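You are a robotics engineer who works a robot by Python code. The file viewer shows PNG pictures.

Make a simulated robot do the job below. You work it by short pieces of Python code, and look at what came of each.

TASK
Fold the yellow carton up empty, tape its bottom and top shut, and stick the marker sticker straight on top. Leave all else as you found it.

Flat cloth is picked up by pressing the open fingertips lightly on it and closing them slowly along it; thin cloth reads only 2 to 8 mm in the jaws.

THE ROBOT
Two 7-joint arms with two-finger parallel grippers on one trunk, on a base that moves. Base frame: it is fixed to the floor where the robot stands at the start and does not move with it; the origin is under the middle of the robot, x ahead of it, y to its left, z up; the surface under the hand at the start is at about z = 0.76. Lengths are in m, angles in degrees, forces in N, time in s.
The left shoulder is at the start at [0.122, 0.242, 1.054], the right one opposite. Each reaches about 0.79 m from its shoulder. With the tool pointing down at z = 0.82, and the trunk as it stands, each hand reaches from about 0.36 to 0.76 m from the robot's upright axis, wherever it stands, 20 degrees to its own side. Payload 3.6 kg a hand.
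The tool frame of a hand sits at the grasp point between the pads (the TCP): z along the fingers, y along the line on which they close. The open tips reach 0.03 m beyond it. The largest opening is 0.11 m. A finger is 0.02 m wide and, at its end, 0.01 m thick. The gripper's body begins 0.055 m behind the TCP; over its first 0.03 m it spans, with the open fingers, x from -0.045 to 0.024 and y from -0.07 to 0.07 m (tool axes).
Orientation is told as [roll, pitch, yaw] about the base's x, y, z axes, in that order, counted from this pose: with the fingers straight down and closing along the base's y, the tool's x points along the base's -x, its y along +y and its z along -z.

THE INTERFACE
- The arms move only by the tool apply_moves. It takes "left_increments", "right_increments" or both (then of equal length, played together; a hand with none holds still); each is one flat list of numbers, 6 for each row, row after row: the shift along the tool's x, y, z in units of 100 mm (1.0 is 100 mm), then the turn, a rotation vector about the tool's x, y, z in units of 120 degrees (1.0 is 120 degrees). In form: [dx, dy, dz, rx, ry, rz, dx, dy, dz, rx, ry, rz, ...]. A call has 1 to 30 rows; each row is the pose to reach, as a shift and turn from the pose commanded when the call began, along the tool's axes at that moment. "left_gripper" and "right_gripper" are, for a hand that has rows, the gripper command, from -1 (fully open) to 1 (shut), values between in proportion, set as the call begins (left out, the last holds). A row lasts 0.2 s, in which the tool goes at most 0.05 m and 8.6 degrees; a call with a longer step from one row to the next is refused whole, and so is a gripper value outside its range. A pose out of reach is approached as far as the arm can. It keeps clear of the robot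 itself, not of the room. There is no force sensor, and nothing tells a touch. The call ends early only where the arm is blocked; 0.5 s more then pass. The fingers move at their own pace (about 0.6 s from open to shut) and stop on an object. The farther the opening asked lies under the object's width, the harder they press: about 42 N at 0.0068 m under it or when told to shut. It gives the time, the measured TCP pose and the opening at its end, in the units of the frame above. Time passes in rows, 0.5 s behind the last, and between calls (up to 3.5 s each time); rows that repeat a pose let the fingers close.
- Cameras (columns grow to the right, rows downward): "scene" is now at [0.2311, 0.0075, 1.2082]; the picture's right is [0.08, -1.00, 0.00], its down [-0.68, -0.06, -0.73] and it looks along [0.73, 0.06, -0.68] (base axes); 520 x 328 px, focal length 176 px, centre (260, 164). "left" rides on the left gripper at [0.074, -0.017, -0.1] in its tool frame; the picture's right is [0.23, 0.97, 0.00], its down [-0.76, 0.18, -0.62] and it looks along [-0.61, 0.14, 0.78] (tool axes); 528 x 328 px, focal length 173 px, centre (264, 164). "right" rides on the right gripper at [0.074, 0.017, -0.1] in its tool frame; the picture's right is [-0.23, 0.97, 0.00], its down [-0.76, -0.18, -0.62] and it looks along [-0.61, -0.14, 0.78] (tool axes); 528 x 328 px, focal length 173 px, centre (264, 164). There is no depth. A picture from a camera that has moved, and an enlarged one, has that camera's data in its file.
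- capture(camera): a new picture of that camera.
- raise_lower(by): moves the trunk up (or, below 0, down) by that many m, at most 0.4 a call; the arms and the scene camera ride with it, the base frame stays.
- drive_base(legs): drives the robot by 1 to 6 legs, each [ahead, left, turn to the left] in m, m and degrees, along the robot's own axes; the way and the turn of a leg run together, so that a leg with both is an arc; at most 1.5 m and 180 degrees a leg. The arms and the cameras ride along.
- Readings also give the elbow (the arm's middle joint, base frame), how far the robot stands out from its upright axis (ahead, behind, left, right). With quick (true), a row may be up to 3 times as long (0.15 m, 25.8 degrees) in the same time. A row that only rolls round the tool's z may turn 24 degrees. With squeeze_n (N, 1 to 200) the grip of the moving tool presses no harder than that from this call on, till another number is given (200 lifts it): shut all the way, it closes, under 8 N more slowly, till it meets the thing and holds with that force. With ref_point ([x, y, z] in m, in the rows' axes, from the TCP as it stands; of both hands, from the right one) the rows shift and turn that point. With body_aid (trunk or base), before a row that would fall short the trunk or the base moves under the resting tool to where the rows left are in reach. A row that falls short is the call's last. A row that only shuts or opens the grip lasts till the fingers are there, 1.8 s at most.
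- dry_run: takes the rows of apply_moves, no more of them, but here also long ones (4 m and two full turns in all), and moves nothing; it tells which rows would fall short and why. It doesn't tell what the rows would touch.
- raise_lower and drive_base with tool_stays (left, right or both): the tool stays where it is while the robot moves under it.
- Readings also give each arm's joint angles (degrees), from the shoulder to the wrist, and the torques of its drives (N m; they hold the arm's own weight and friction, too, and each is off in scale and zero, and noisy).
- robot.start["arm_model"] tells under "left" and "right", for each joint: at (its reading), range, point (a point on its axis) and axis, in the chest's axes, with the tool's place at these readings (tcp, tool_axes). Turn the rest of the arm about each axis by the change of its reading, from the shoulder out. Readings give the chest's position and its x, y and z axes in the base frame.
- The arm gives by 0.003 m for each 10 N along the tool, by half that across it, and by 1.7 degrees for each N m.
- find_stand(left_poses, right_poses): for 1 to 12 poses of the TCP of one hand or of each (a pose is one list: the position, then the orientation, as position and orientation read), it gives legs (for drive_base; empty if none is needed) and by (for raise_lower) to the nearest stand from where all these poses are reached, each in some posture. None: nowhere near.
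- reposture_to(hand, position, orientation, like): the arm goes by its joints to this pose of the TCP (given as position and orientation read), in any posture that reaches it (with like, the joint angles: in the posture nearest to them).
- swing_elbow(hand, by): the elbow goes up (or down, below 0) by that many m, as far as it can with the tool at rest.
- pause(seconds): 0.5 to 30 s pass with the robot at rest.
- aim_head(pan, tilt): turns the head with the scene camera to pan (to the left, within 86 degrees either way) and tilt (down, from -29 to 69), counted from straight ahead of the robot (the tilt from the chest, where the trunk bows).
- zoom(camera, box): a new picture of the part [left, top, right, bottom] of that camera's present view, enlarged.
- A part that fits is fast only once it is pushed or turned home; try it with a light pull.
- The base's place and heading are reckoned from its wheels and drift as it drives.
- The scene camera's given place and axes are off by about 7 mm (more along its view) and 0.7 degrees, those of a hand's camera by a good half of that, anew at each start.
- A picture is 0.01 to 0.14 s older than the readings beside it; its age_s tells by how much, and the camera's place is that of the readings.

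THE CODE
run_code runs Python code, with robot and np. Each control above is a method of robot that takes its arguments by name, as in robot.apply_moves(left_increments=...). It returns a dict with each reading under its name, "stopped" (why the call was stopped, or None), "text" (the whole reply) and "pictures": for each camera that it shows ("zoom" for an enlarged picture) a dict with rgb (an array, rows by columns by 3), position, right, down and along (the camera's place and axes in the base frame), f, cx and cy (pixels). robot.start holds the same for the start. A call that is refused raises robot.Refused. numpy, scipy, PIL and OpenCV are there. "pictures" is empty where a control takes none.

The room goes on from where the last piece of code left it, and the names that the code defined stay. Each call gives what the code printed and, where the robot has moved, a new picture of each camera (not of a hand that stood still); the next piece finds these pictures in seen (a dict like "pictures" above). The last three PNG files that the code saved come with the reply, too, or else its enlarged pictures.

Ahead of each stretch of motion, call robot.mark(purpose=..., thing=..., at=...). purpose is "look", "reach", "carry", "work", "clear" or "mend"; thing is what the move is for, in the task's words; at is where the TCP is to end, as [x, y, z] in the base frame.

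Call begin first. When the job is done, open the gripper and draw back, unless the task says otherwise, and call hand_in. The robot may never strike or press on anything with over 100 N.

Request:
begin()

```text
The code runs in /workdir/runs/start0.
time: 0.0
left_position: [0.4404, 0.5738, 1.0354]
left_orientation: [0.1, 0.0, -0.1]
left_width: 0.11
left_joint angles: [117.9, 6.0, 70.1, 82.5, 25.7, 141.4, 32.9]
left_joint torques: [15.3, -1.7, -9.25, -0.7, -0.02, -0.06, -0.01]
left_elbow: [0.421, 0.2993, 1.1242]
right_position: [0.3822, -0.1527, 1.008]
right_orientation: [0.1, 0.1, 0.1]
right_width: 0.1099
right_joint angles: [129.1, 43.7, -82.9, 129.2, -103.3, 119.4, -132.4]
right_joint torques: [11.31, -1.74, 5.14, -3.04, -0.03, -0.13, 0.03]
right_elbow: [0.3447, -0.4362, 1.1511]
trunk travel left (down, up): [-0.172, 0.591]
robot x, y, heading: [0.0009, -0.0009, -0.1]
stands out: [0.5, 0.27, 0.643, 0.501]
chest position: [0.103, 0.0008, 1.0589]
chest axes: [[0.9585, 0.0, -0.285], [0.0, 1.0, -0.0001], [0.285, 0.0001, 0.9585]]
head pan, tilt: [4.8, 43.0]
at 0 s; pictures: scene, right, left
```

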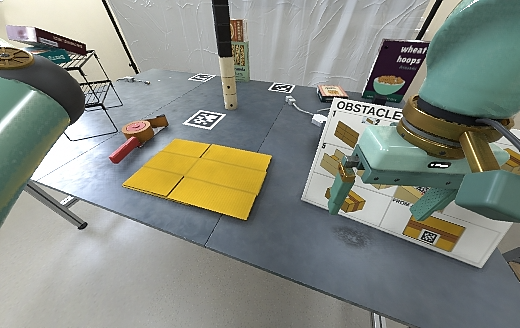

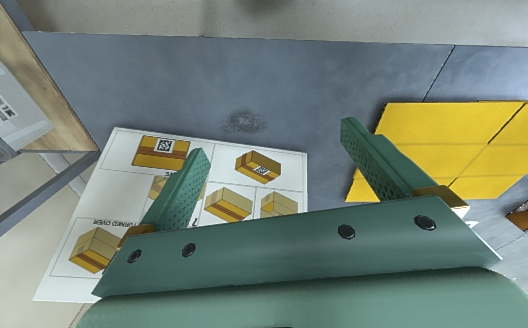

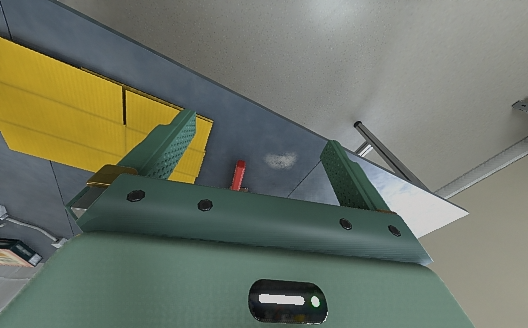

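```python
print(robot.start.keys())
print(robot.start['arm_model'])
from PIL import Image
def save(p,name,scale=1):
    im=Image.fromarray(p['rgb'])
    if scale!=1: im=im.resize((int(im.width*scale),int(im.height*scale)),Image.LANCZOS)
    im.save(name)
r=robot.zoom(camera='scene',box=[295,85,520,280]); print({k:v for k,v in r['pictures']['zoom'].items() if k!='rgb'}, r['pictures']['zoom']['rgb'].shape)
r=robot.zoom(camera='scene',box=[100,100,290,230])
r=robot.zoom(camera='right',box=[30,115,320,310])
```

```text
dict_keys(['stopped', 'text', 'time', 'left_position', 'left_orientation', 'left_width', 'left_joint angles', 'left_joint torques', 'left_elbow', 'right_position', 'right_orientation', 'right_width', 'right_joint angles', 'right_joint torques', 'right_elbow', 'trunk travel left (down, up)', 'robot x, y, heading', 'stands out', 'chest position', 'chest axes', 'head pan, tilt', 'pictures', 'arm_model'])
{'left': {'at': [117.86, 6.04, 70.14, 82.51, 25.69, 141.39, 32.86], 'range': [[-66.0, 170.0], [-23.0, 147.0], [-147.0, 147.0], [2.0, 144.0], [-164.0, 164.0], [-164.0, 164.0], [-172.0, 172.0]], 'point': [[0.0192, 0.1736, 0.0001], [0.0192, 0.2416, 0.0001], [0.1015, 0.2515, 0.0437], [0.2862, 0.3018, 0.1527], [0.3006, 0.388, 0.194], [0.2752, 0.5723, 0.2552], [0.2909, 0.5723, 0.2025]], 'axis': [[0.0, -1.0, -0.0001], [-0.4679, -0.0001, 0.8838], [-0.8789, -0.1053, -0.4653], [-0.4084, -0.3379, 0.8479], [0.1299, -0.941, -0.3124], [-0.5928, -0.7278, 0.3447], [-0.2854, -0.0008, 0.9584]], 'slides': [False, False, False, False, False, False, False], 'tcp': [0.3294, 0.5724, 0.0731], 'tool_axes': [[-0.9584, -0.0001, -0.2854], [-0.0003, 1.0, 0.0007], [0.2854, 0.0008, -0.9584]]}, 'right': {'at': [129.07, 43.69, -82.86, 129.22, -103.34, 119.41, -132.4], 'range': [[-66.0, 170.0],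 [-23.0, 147.0], [-147.0, 147.0], [2.0, 144.0], [-164.0, 164.0], [-164.0, 164.0], [-172.0, 172.0]], 'point': [[0.0192, -0.1738, 0.0001], [0.0192, -0.2418, 0.0001], [0.0717, -0.3064, 0.0428], [0.2075, -0.4364, 0.1578], [0.2282, -0.3473, 0.1891], [0.2275, -0.1529, 0.2128], [0.2432, -0.1529, 0.1601]], 'axis': [[0.0, -1.0, -0.0001], [0.6308, 0.0001, -0.7759], [0.5611, -0.6908, 0.4561], [-0.6925, -0.09, 0.7157], [-0.0034, 0.9926, 0.1214], [-0.4712, 0.5832, -0.6617], [0.2842, -0.0006, -0.9588]], 'slides': [False, False, False, False, False, False, False], 'tcp': [0.2815, -0.153, 0.0307], 'tool_axes': [[-0.9588, -0.0006, -0.2842], [-0.0004, 1.0, -0.0008], [0.2842, -0.0006, -0.9588]]}}
{'position': array([0.2311, 0.0075, 1.2082]), 'right': array([ 0.0832, -0.9965,  0.    ]), 'down': array([-0.6801, -0.0568, -0.7309]), 'along': array([ 0.7284,  0.0608, -0.6825]), 'f': 295.8, 'cx': 82.7, 'cy': 132.9, 'age_s': 0.089} (328, 520, 3)
at 0 s; pictures: 002_zoom.png, 003_zoom.png, 004_zoom.png
```

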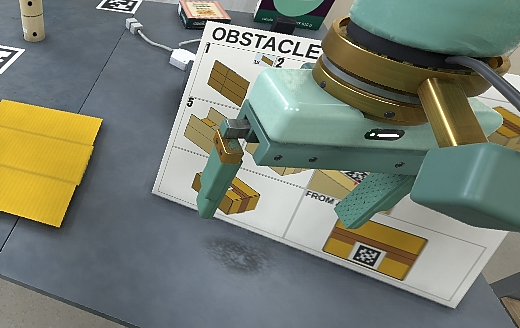

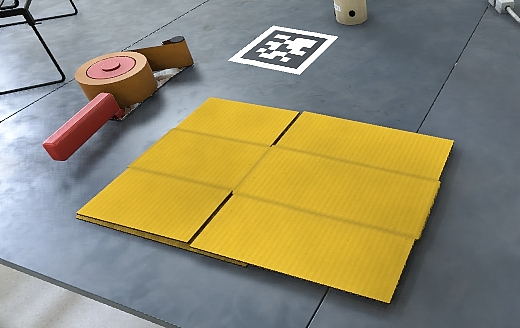

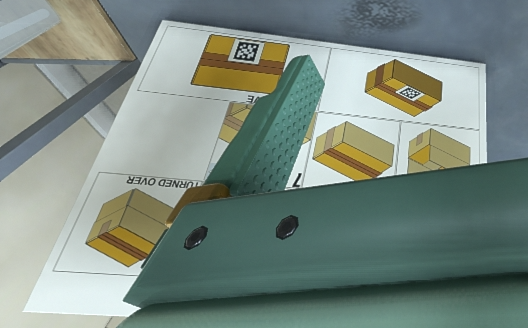

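```python
from scipy.spatial.transform import Rotation as Rot
import cv2
def ray(p,u,v):
    d=np.array(p['along'])+np.array(p['right'])*(u-p['cx'])/p['f']+np.array(p['down'])*(v-p['cy'])/p['f']
    return np.array(p['position']),d/np.linalg.norm(d)
def hit(p,u,v,z=0.76):
    o,d=ray(p,u,v); return o+d*(z-o[2])/d[2]
def proj(p,X):
    X=np.array(X)-np.array(p['position']); z=X@np.array(p['along'])
    return np.array([p['cx']+p['f']*(X@np.array(p['right']))/z, p['cy']+p['f']*(X@np.array(p['down']))/z]).T
def tri(*obs):
    A=np.zeros((3,3));b=np.zeros(3)
    for p,u,v in obs:
        o,d=ray(p,u,v);M=np.eye(3)-np.outer(d,d);A+=M;b+=M@o
    X=np.linalg.solve(A,b)
    return X,[float(np.round(np.linalg.norm(np.cross(X-ray(p,u,v)[0],ray(p,u,v)[1])),4)) for p,u,v in obs]
np.set_printoptions(precision=4,suppress=True,linewidth=160)
def Z(cam,box,name=None,scale=2):
    p=robot.zoom(camera=cam,box=box)['pictures']['zoom']
    if name: save(p,name,scale)
    return p
z1=Z('scene',[100,105,180,170],'a.png')
z2=Z('scene',[115,130,280,225],'b.png')
z3=Z('scene',[170,20,310,135],'c.png')
```

```text
at 0 s; pictures: a.png, b.png, c.png
```

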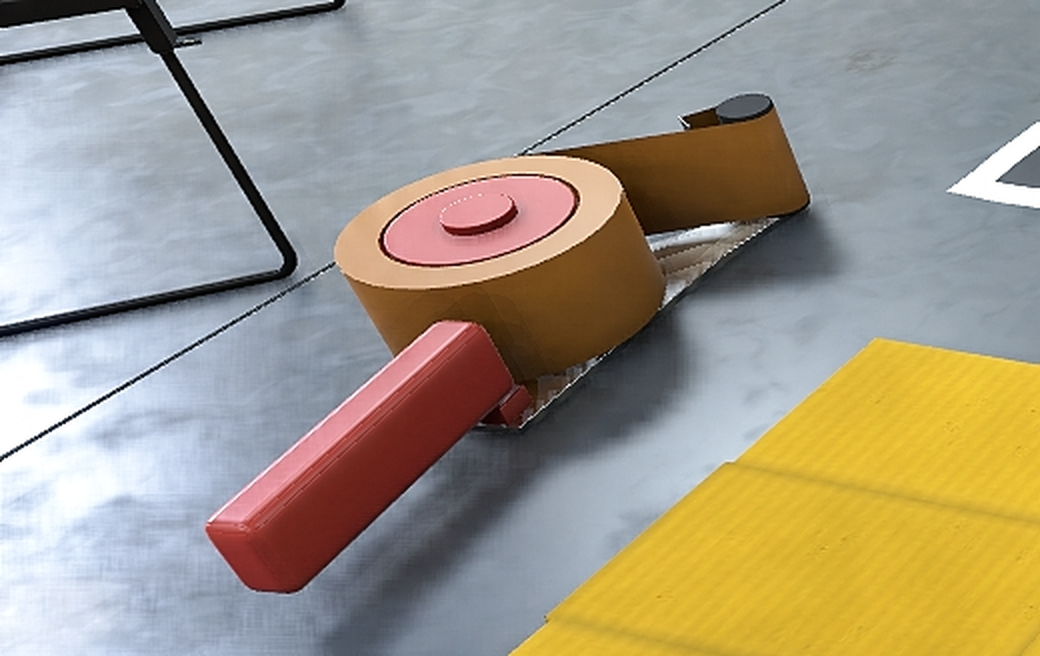

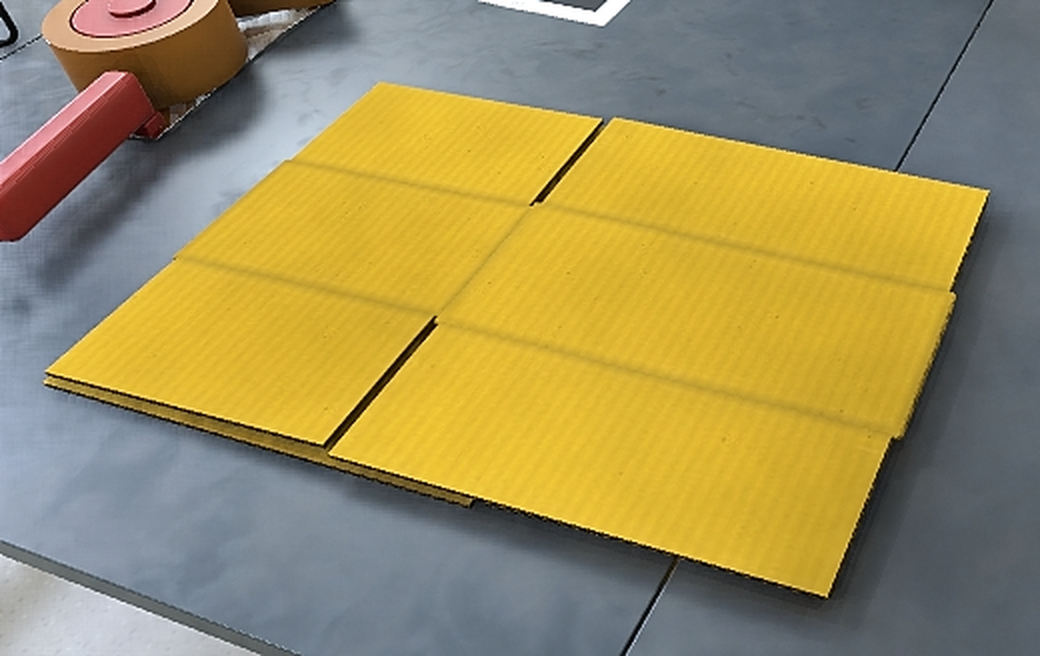

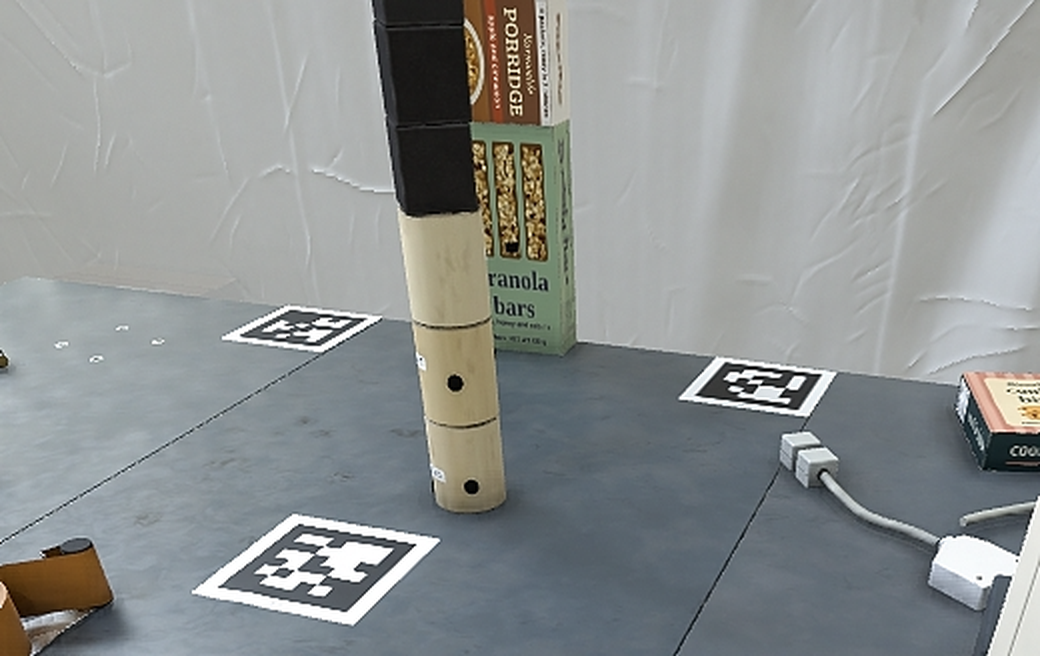

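```python
z1=Z('right',[0,20,200,230],'a.png')
z2=Z('right',[100,120,320,260],'b.png')
z3=Z('scene',[300,90,400,200],'c.png')
```

```text
at 0 s; pictures: a.png, b.png, c.png
```

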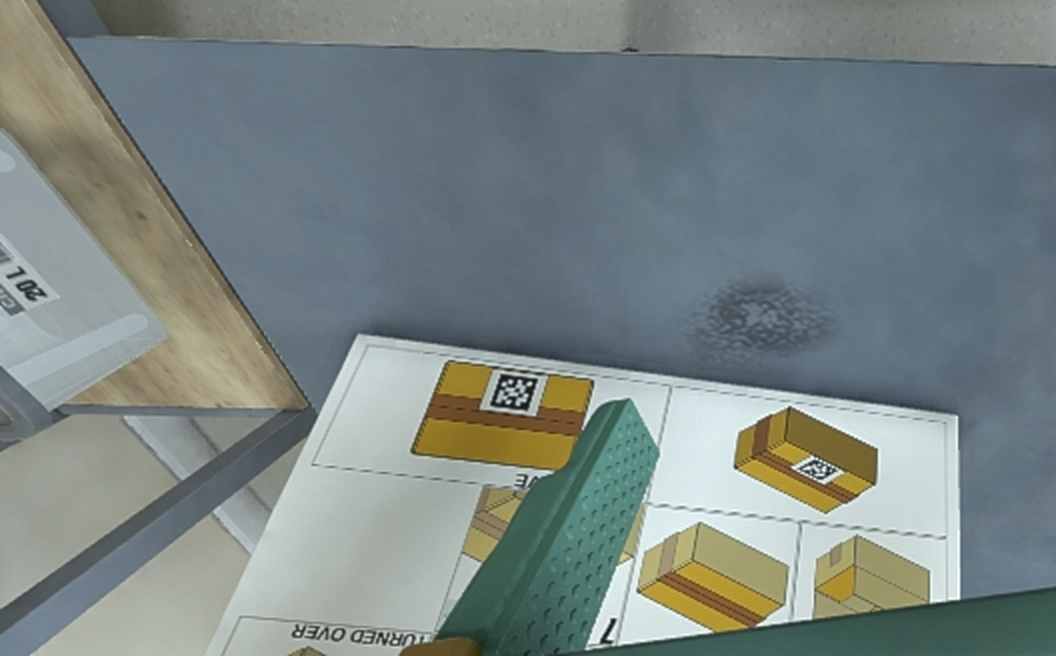

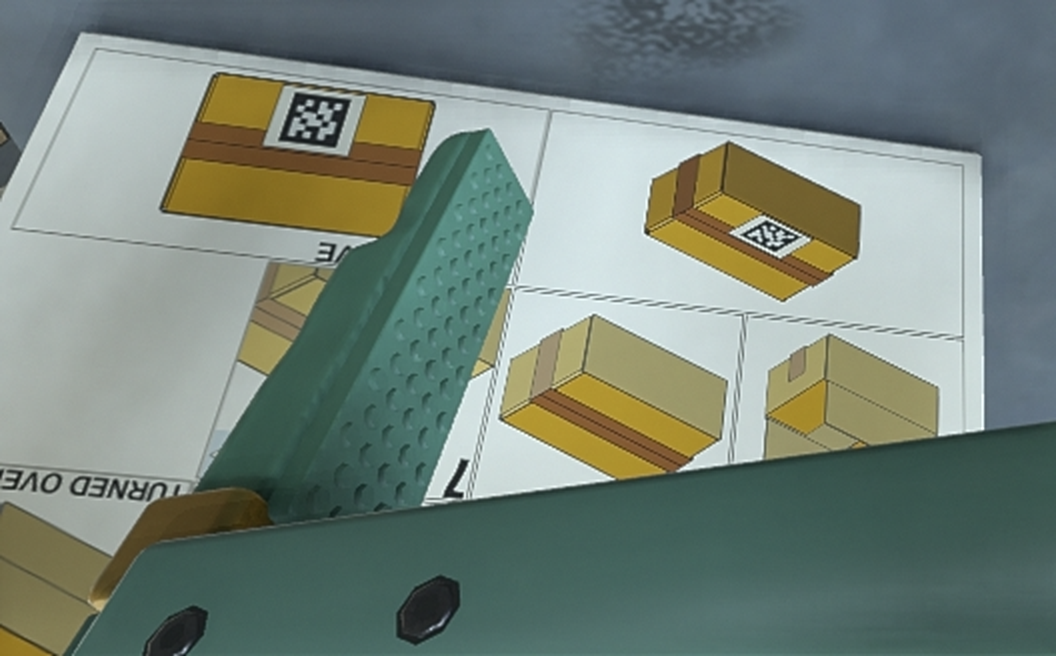

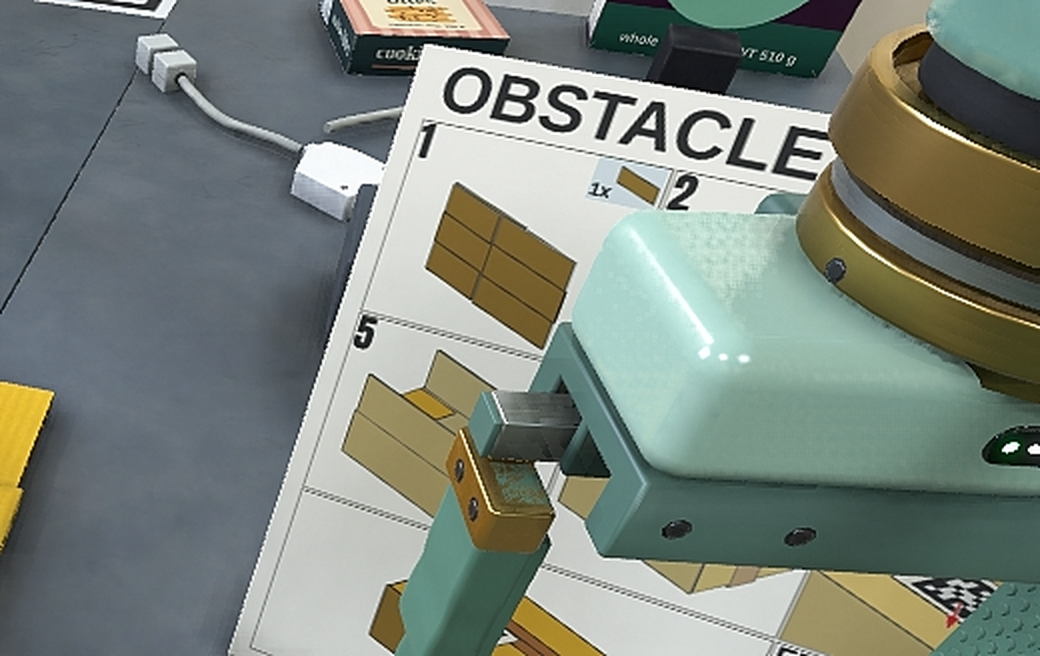

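```python
S0=robot.start['pictures']['scene']
z2=Z('scene',[115,130,280,225])
for n,(u,v) in dict(nl=(46,373),fl=(378,83),fr=(990,191),nr=(828,597),nslot=(328,448),fslot=(607,119),creaseL1=(175,259),creaseL2=(285,160),creaseR1=(902,438),creaseR2=(955,293),c1=(436,318),c2=(533,205),lowslot=(472,503)).items():
    print(n,hit(z2,u/2,v/2,0.766))
for u,v in [(30,179),(204,246),(375,312)]: print('edge',hit(S0,u,v))
z3=Z('scene',[170,20,310,135])
for u,v in [(193,592),(294,514),(440,539),(355,625),(222,339),(282,306),(381,317),(320,352),(680,400),(716,357),(837,371),(810,416),(470,512)]: print('m',hit(z3,u/2,v/2))
print(hit(S0,302,200),hit(S0,482,268))
print(hit(S0,113,161,0.79),hit(S0,163,124))
```

```text
nl [0.567  0.4879 0.766 ]
fl [0.8337 0.4297 0.766 ]
fr [0.7537 0.0042 0.766 ]
nr [0.4748 0.0654 0.766 ]
nslot [0.5332 0.3196 0.766 ]
fslot [0.8063 0.2601 0.766 ]
creaseL1 [0.6542 0.4697 0.766 ]
creaseL2 [0.7468 0.4517 0.766 ]
creaseR1 [0.5625 0.0411 0.766 ]
creaseR2 [0.6642 0.0207 0.766 ]
c1 [0.6217 0.3015 0.766 ]
c2 [0.7175 0.2801 0.766 ]
lowslot [0.5085 0.2379 0.766 ]
edge [0.569  0.8256 0.76  ]
edge [0.3996 0.1615 0.76  ]
edge [ 0.3037 -0.2131  0.76  ]
m [0.9681 0.4527 0.76  ]
m [1.1193 0.4142 0.76  ]
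m [1.0808 0.2609 0.76  ]
m [0.9278 0.2976 0.76  ]
m [1.6142 0.6811 0.76  ]
m [1.7625 0.6496 0.76  ]
m [1.7246 0.4924 0.76  ]
m [1.5748 0.5333 0.76  ]
m [1.4464 0.054  0.76  ]
m [1.5989 0.0148 0.76  ]
m [ 1.5602 -0.1385  0.76  ]
m [ 1.4097 -0.098   0.76  ]
m [1.1378 0.2441 0.76  ]
[ 0.5591 -0.0942  0.76  ] [ 0.4044 -0.4875  0.76  ]
[0.6496 0.5661 0.79  ] [0.9581 0.5489 0.76  ]
at 0 s; pictures: 011_zoom.png, 012_zoom.png
```

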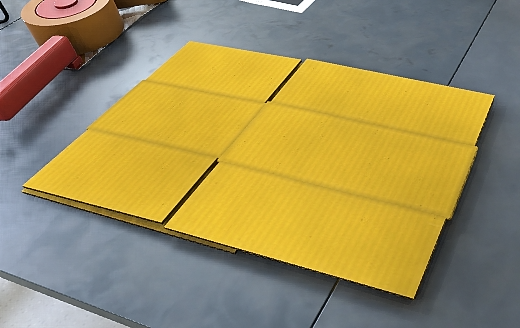

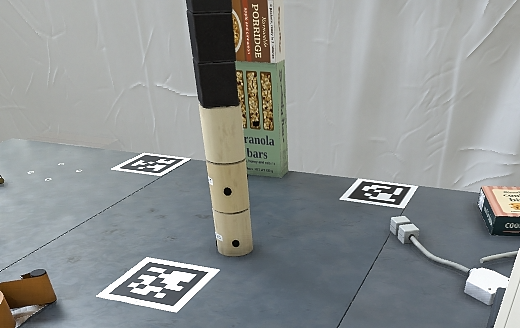

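```python
robot.mark(purpose='look',thing='marker sticker',at=[0.44,0.574,1.035])
r=robot.aim_head(pan=40,tilt=35)
print(r['text'])
SL=robot.capture(camera='scene')['pictures']['scene']; save(SL,'a.png',2)
```

```text
time: 1.4
left_position: [0.44, 0.5738, 1.0358]
left_orientation: [0.1, 0.1, -0.1]
left_width: 0.11
left_joint angles: [117.9, 6.0, 70.1, 82.5, 25.6, 141.4, 32.8]
left_joint torques: [15.04, -1.63, -9.47, -0.44, -0.03, -0.08, -0.05]
left_elbow: [0.421, 0.2993, 1.1242]
right_position: [0.3825, -0.1526, 1.0082]
right_orientation: [0.0, 0.1, 0.1]
right_width: 0.1099
right_joint angles: [129.1, 43.7, -82.9, 129.1, -103.3, 119.4, -132.5]
right_joint torques: [11.17, -1.88, 5.05, -3.14, -0.03, -0.13, 0.03]
right_elbow: [0.3447, -0.4362, 1.1511]
trunk travel left (down, up): [-0.172, 0.591]
robot x, y, heading: [0.0009, -0.0009, -0.1]
stands out: [0.5, 0.27, 0.643, 0.501]
chest position: [0.103, 0.0008, 1.0589]
chest axes: [[0.9585, 0.0, -0.285], [0.0, 1.0, -0.0001], [0.285, 0.0001, 0.9585]]
head pan, tilt: [40.0, 34.9]
at 1 s; pictures: scene, a.png
```

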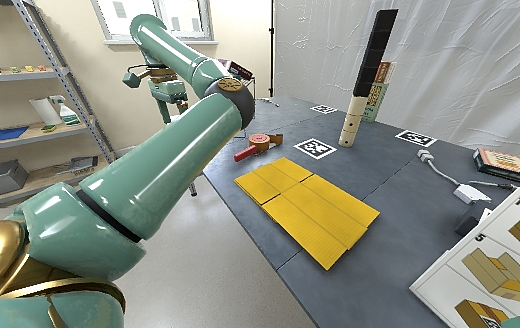

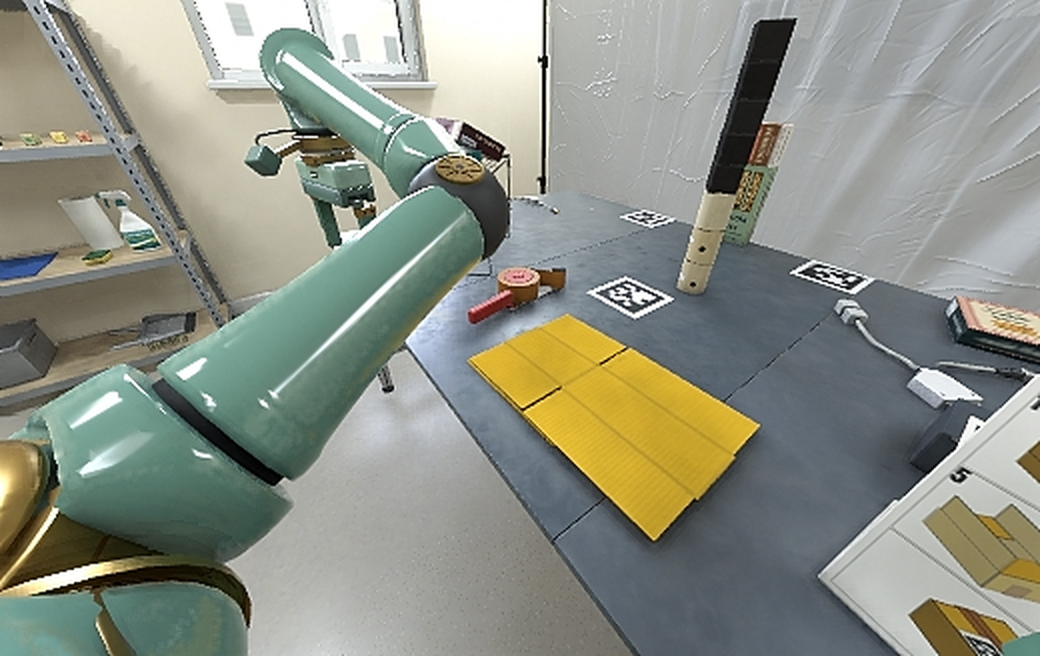

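```python
z1=Z('scene',[435,175,520,250],'a.png')
z2=Z('scene',[225,120,300,170],'b.png')
z3=Z('scene',[400,200,520,328],'c.png')
print(hit(SL,465,235),hit(SL,487,215,0.8))
```

```text
[ 0.8265 -0.2019  0.76  ] [ 0.9052 -0.2347  0.8   ]
at 1 s; pictures: a.png, b.png, c.png
```

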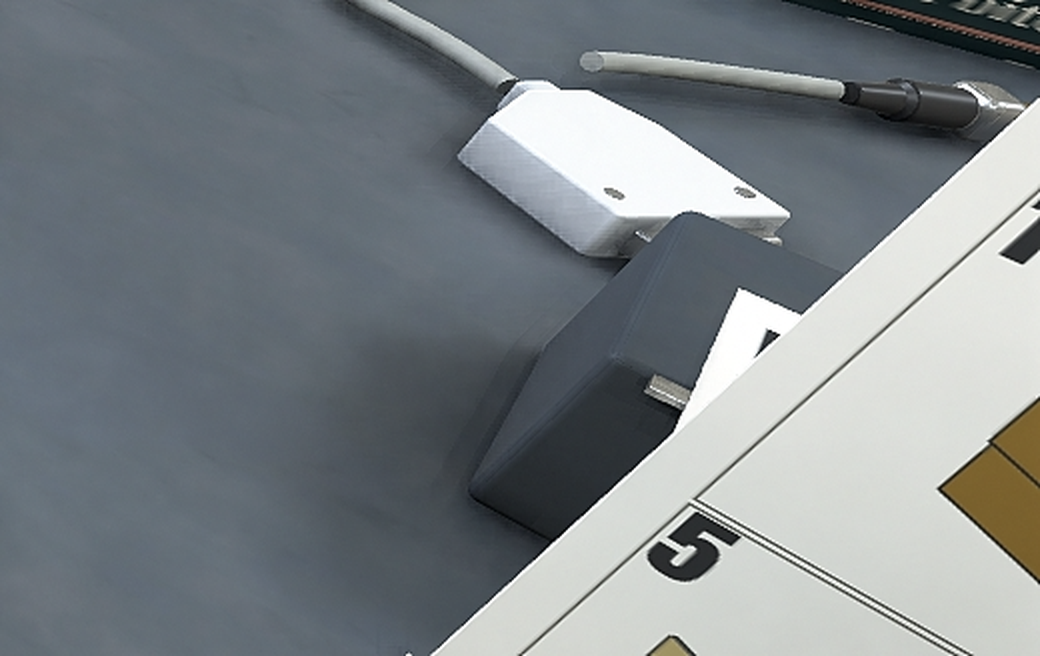

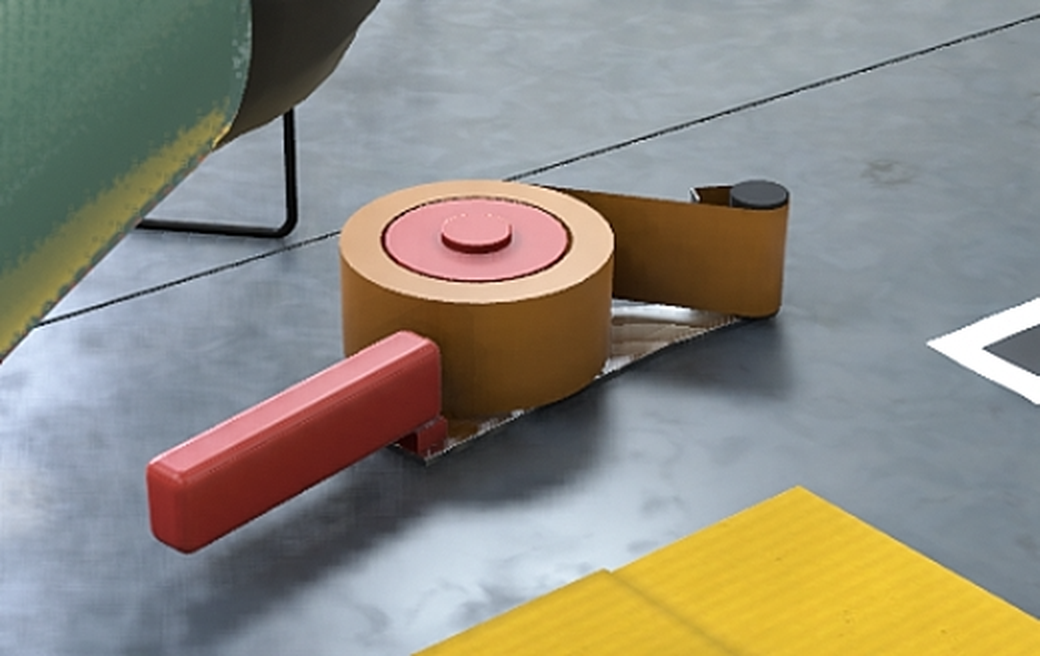

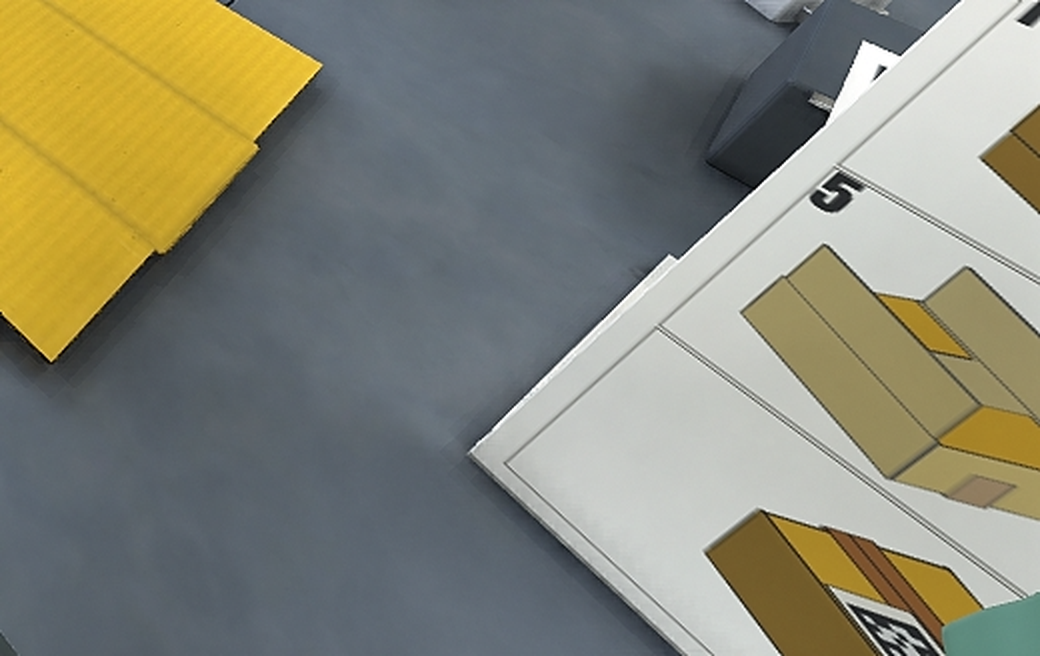

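```python
R0=np.diag([-1.,1,-1])
def ori2R(o): return Rot.from_euler('xyz',o,degrees=True).as_matrix()@R0
def R2ori(R): return Rot.from_matrix(R@R0.T).as_euler('xyz',degrees=True)
def rv(axis,deg):
    a=np.array(axis,float); return Rot.from_rotvec(a/np.linalg.norm(a)*np.radians(deg)).as_matrix()
def unit(v): v=np.array(v,float); return v/np.linalg.norm(v)
def frame(z,y=None,x=None):
    z=unit(z)
    if y is not None:
        y=np.array(y,float); y=unit(y-z*(y@z)); x=np.cross(y,z)
    else:
        x=np.array(x,float); x=unit(x-z*(x@z)); y=np.cross(z,x)
    return np.array([x,y,z]).T
AM=robot.start['arm_model']
def fk(h,q,chest=None):
    m=AM[h]; R=np.eye(3); t=np.zeros(3); pts=[];axs=[]
    for i in range(7):
        p=np.array(m['point'][i]); a=unit(m['axis'][i])
        pts.append(R@p+t); axs.append(R@a)
        Ri=Rot.from_rotvec(a*np.radians(q[i]-m['at'][i])).as_matrix()
        t=t+R@(p-Ri@p); R=R@Ri
    P=R@np.array(m['tcp'])+t; T=R@np.array(m['tool_axes']).T
    pts=np.array(pts);axs=np.array(axs)
    if chest is not None:
        c,C=chest; return c+C@P,C@T,pts@C.T+c,axs@C.T
    return P,T,pts,axs
def chest_of(r): return np.array(r['chest position']),np.array(r['chest axes']).T
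last=r
for h in ['left','right']:
    P,T,pts,axs=fk(h,r[h+'_joint angles'],chest_of(r)); print(P,R2ori(T),r[h+'_position']); print(pts)
z1=Z('scene',[225,165,310,235],'a.png')
z2=Z('scene',[290,195,385,275],'b.png')
```

```text
[0.4395 0.573  1.0355] [ 0.0795  0.0215 -0.0592] [0.44, 0.5738, 1.0358]
[[0.1214 0.1744 1.0535]
 [0.1214 0.2424 1.0535]
 [0.2127 0.2522 1.0719]
 [0.4208 0.3024 1.1239]
 [0.4464 0.3885 1.1595]
 [0.4396 0.5728 1.2255]
 [0.4396 0.5728 1.1705]]
[ 0.382  -0.1522  1.0084] [-0.0013  0.0911  0.0189] [0.3825, -0.1526, 1.0082]
[[ 0.1214 -0.173   1.0535]
 [ 0.1214 -0.241   1.0535]
 [ 0.1839 -0.3056  1.0795]
 [ 0.3468 -0.4356  1.1511]
 [ 0.3758 -0.3466  1.1753]
 [ 0.3823 -0.1522  1.1983]
 [ 0.3823 -0.1522  1.1433]]
at 1 s; pictures: a.png, b.png
```

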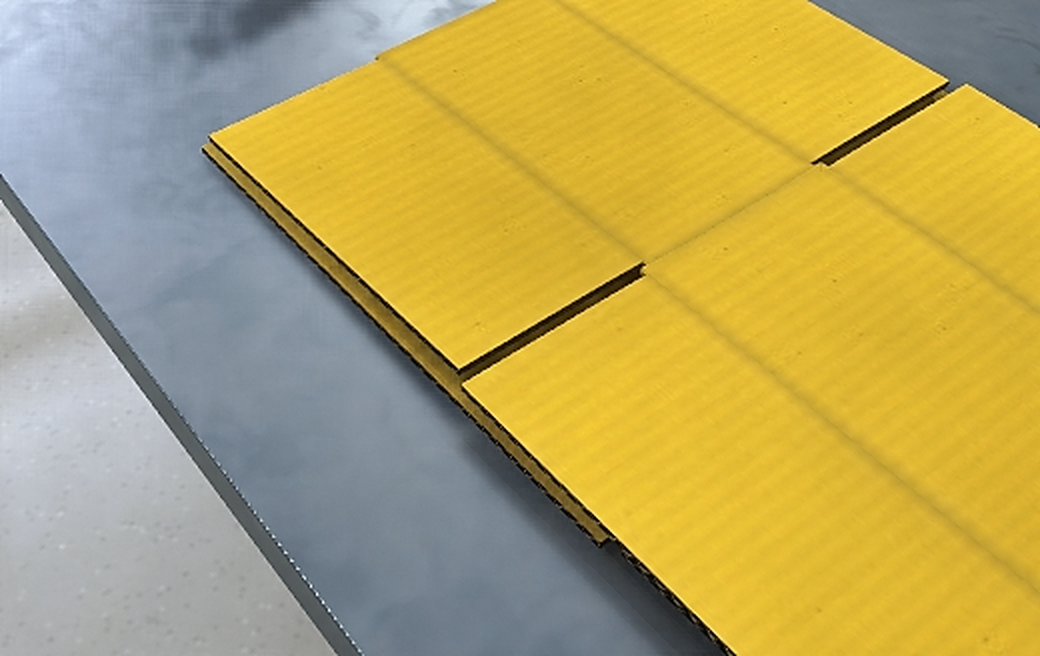

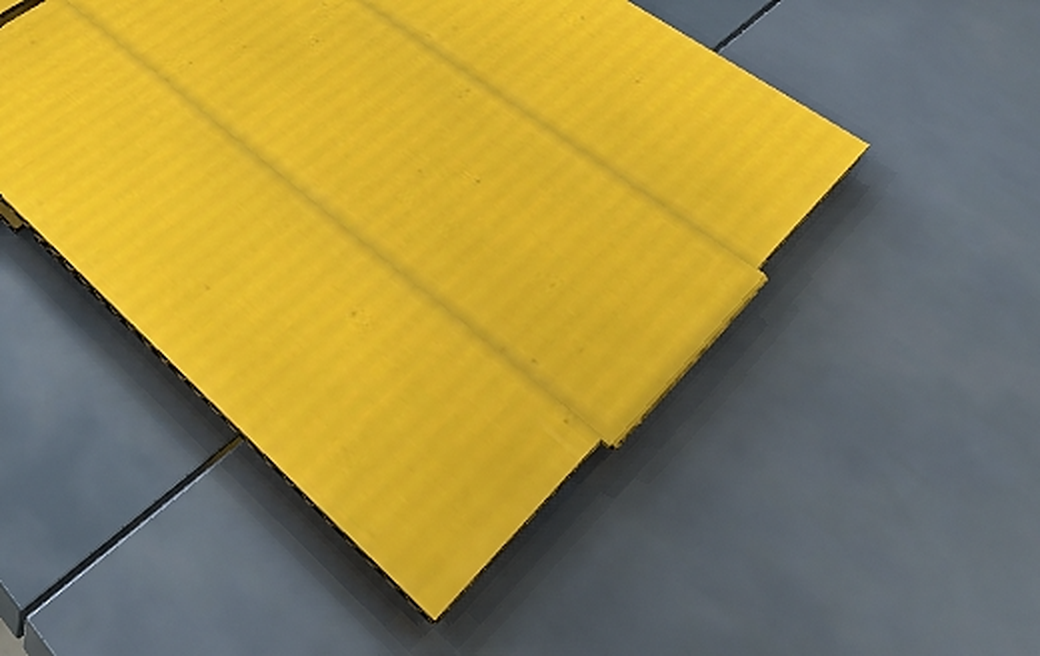

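```python
zb=0.764
A=hit(z1,203/2,148/2,zb);B=hit(z1,600/2,540/2,zb); print(A,B,np.linalg.norm(A-B),np.degrees(np.arctan2(*(A-B)[:2])))
n=np.cross(unit(A-B),[0,0,1])
def hitp(p,u,v,P,n):
    o,d=ray(p,u,v); return o+d*((P-o)@n)/(d@n)
for nm,p,u,v in [('Cl',z1,461,384),('Cr',z2,433,618),('Al',z1,210,135),('Ar',z1,457,366),('lowbot',z1,603,547)]:
    X=hitp(p,u/2,v/2,A,n); print(nm,X,(X-A)@unit(B-A))
za=Z('scene',[250,195,290,225],'a.png')
zb_=Z('scene',[228,170,268,200],'b.png')
```

```text
[0.5587 0.4863 0.764 ] [0.5067 0.2413 0.764 ] 0.250410229456205 11.991336632208416
Cl [0.5219 0.3132 0.7737] 0.17695754445883774
Cr [0.4695 0.0661 0.7728] 0.4294979153888053
Al [0.5571 0.4788 0.7763] 0.007675970965306322
Ar [0.5224 0.3154 0.781 ] 0.17465167461335263
lowbot [0.5063 0.2398 0.7621] 0.2520163919976939
at 1 s; pictures: a.png, b.png
```

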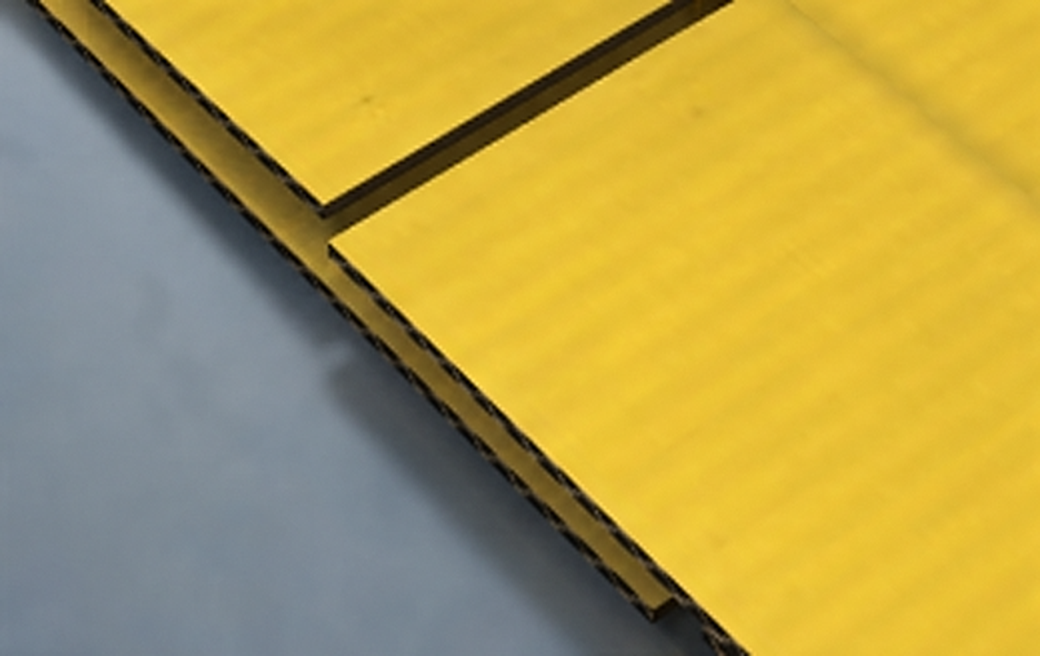

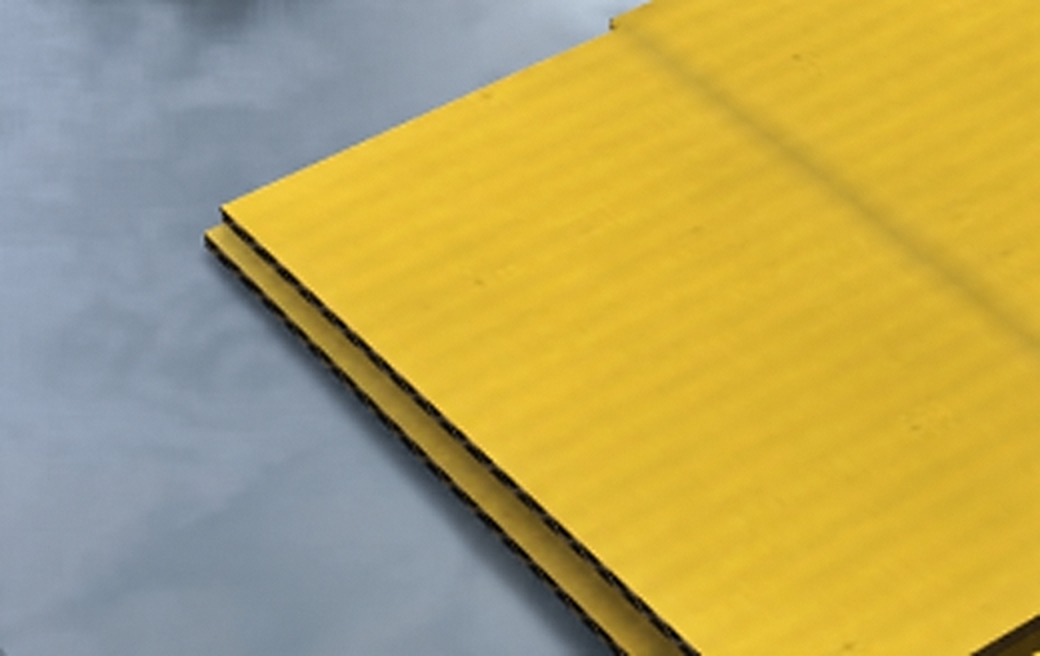

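```python
# keep detailed pictures from this viewpoint for triangulation
V0={'gun':Z('scene',[225,120,300,170]),'carton':Z('scene',[225,145,390,275]),'disp':Z('scene',[435,175,520,250]),'mk':Z('scene',[285,125,345,170])}
robot.mark(purpose='look',thing='instruction sheet',at=[0.33,-0.153,1.2])
r=robot.raise_lower(by=0.2); print(r['text'])
r=robot.aim_head(pan=-15,tilt=45)
S1=robot.capture(camera='scene')['pictures']['scene']; save(S1,'a.png',2); print(S1['position'],S1['along'])
```

```text
time: 4.4
left_position: [0.441, 0.5717, 1.2324]
left_orientation: [0.1, -0.3, 0.0]
left_width: 0.11
left_joint angles: [102.3, 9.9, 65.5, 66.3, 30.5, 151.0, 40.4]
left_joint torques: [16.97, -1.49, -8.49, 0.36, -0.07, -0.03, 0.05]
left_elbow: [0.3495, 0.3212, 1.3078]
right_position: [0.3833, -0.1536, 1.207]
right_orientation: [0.4, 0.0, 0.0]
right_width: 0.1099
right_joint angles: [121.1, 41.0, -93.7, 116.0, -104.2, 114.1, -142.6]
right_joint torques: [13.29, -1.67, 5.98, -2.91, 0.03, -0.03, -0.01]
right_elbow: [0.2823, -0.4204, 1.368]
trunk travel left (down, up): [-0.372, 0.391]
robot x, y, heading: [0.001, -0.0009, -0.1]
stands out: [0.498, 0.27, 0.642, 0.487]
chest position: [0.0328, 0.0005, 1.2594]
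chest axes: [[0.9959, 0.0, -0.0906], [0.0, 1.0, -0.0001], [0.0906, 0.0001, 0.9959]]
head pan, tilt: [40.0, 34.9]
[ 0.1363 -0.0225  1.4122] [ 0.6824 -0.1828 -0.7077]
at 6 s; pictures: scene, right, left, a.png
```

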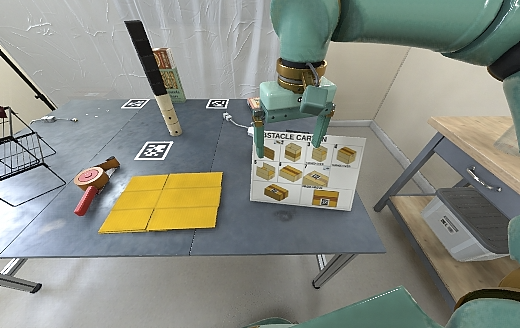

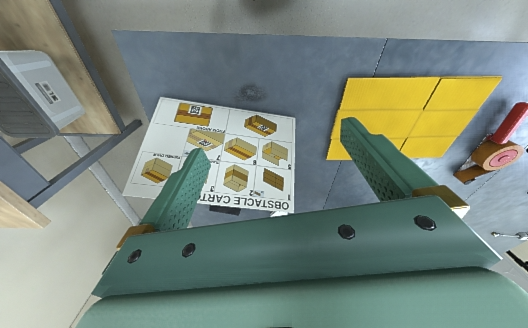

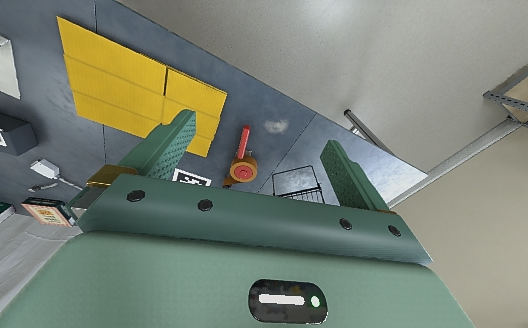

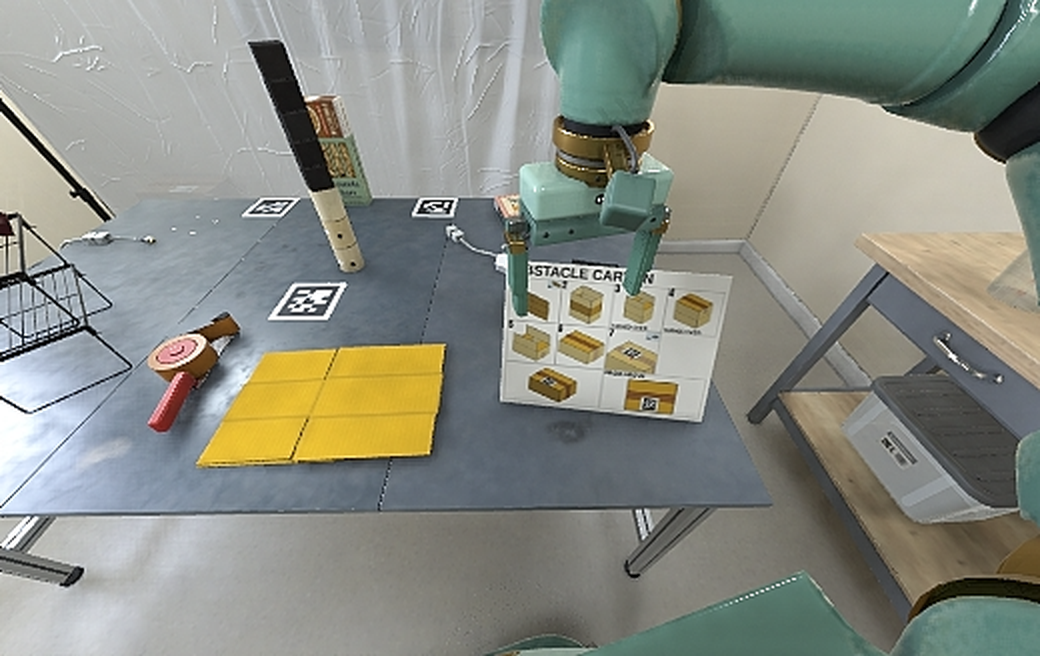

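```python
za=Z('scene',[248,125,370,215],'a.png')
zb_=Z('scene',[295,135,365,212],'b.png')
zc=Z('left',[0,95,70,175],'c.png')
```

```text
at 6 s; pictures: a.png, b.png, c.png
```

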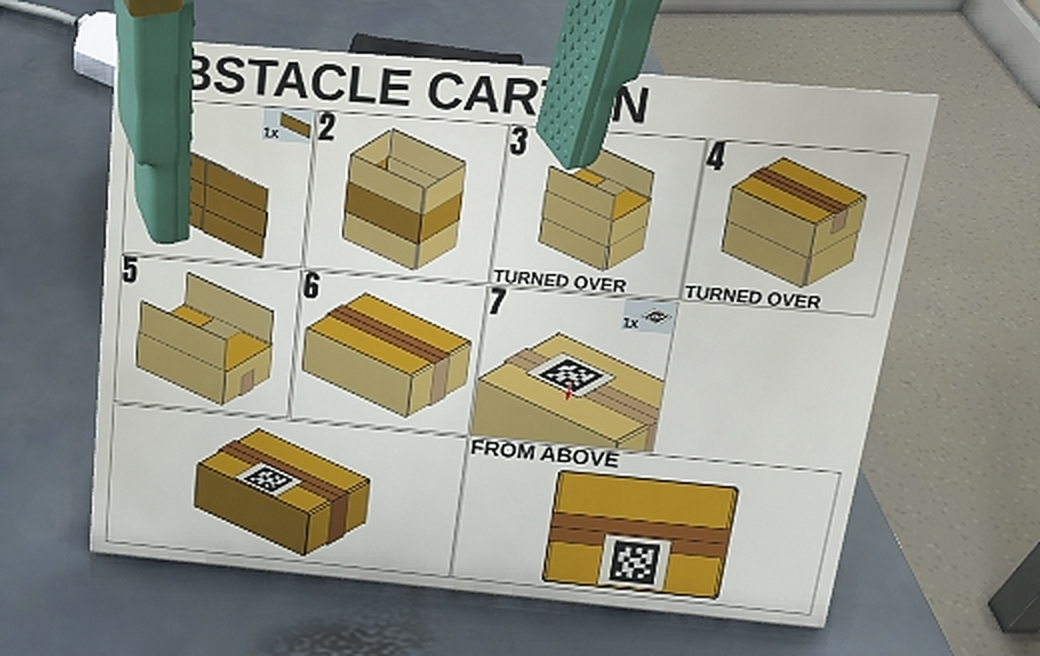

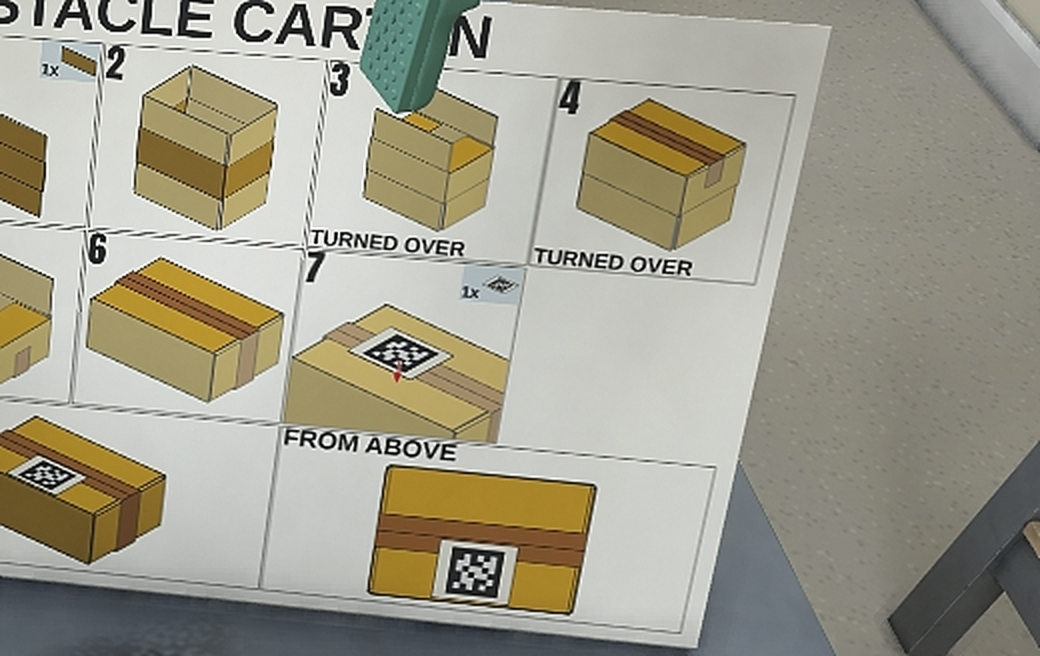

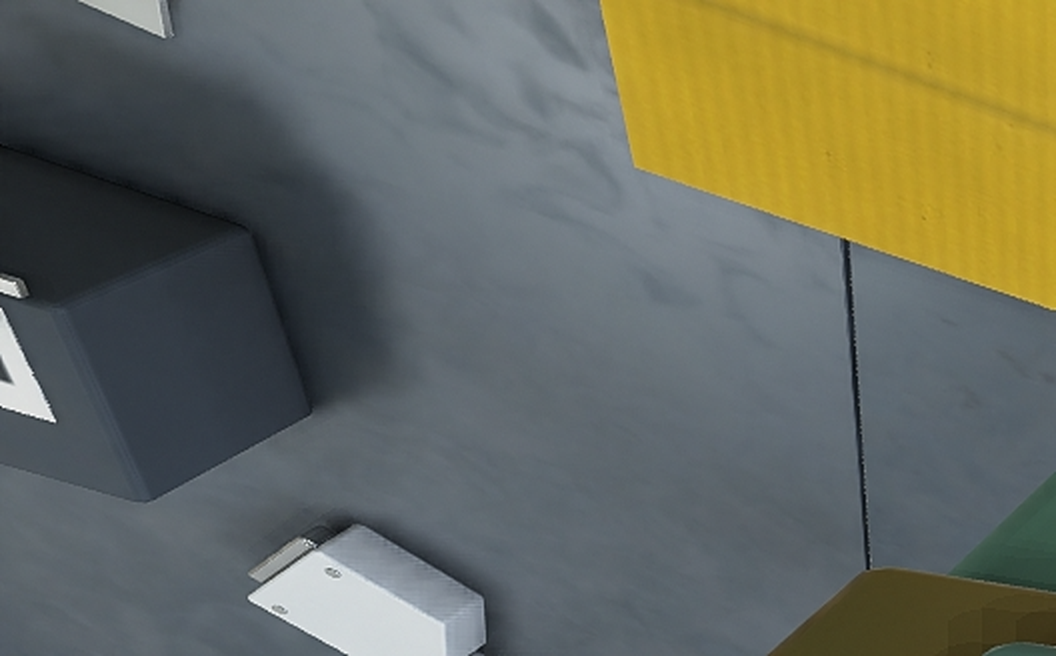

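```python
zg=Z('left',[210,118,280,192],'a.png')
zr=Z('right',[120,90,305,220]); Image.fromarray(zr['rgb'][::-1,::-1]).resize((1056,656),Image.LANCZOS).save('b.png')
zg2=Z('scene',[65,150,130,220],'c.png')
```

```text
at 6 s; pictures: a.png, b.png, c.png
```

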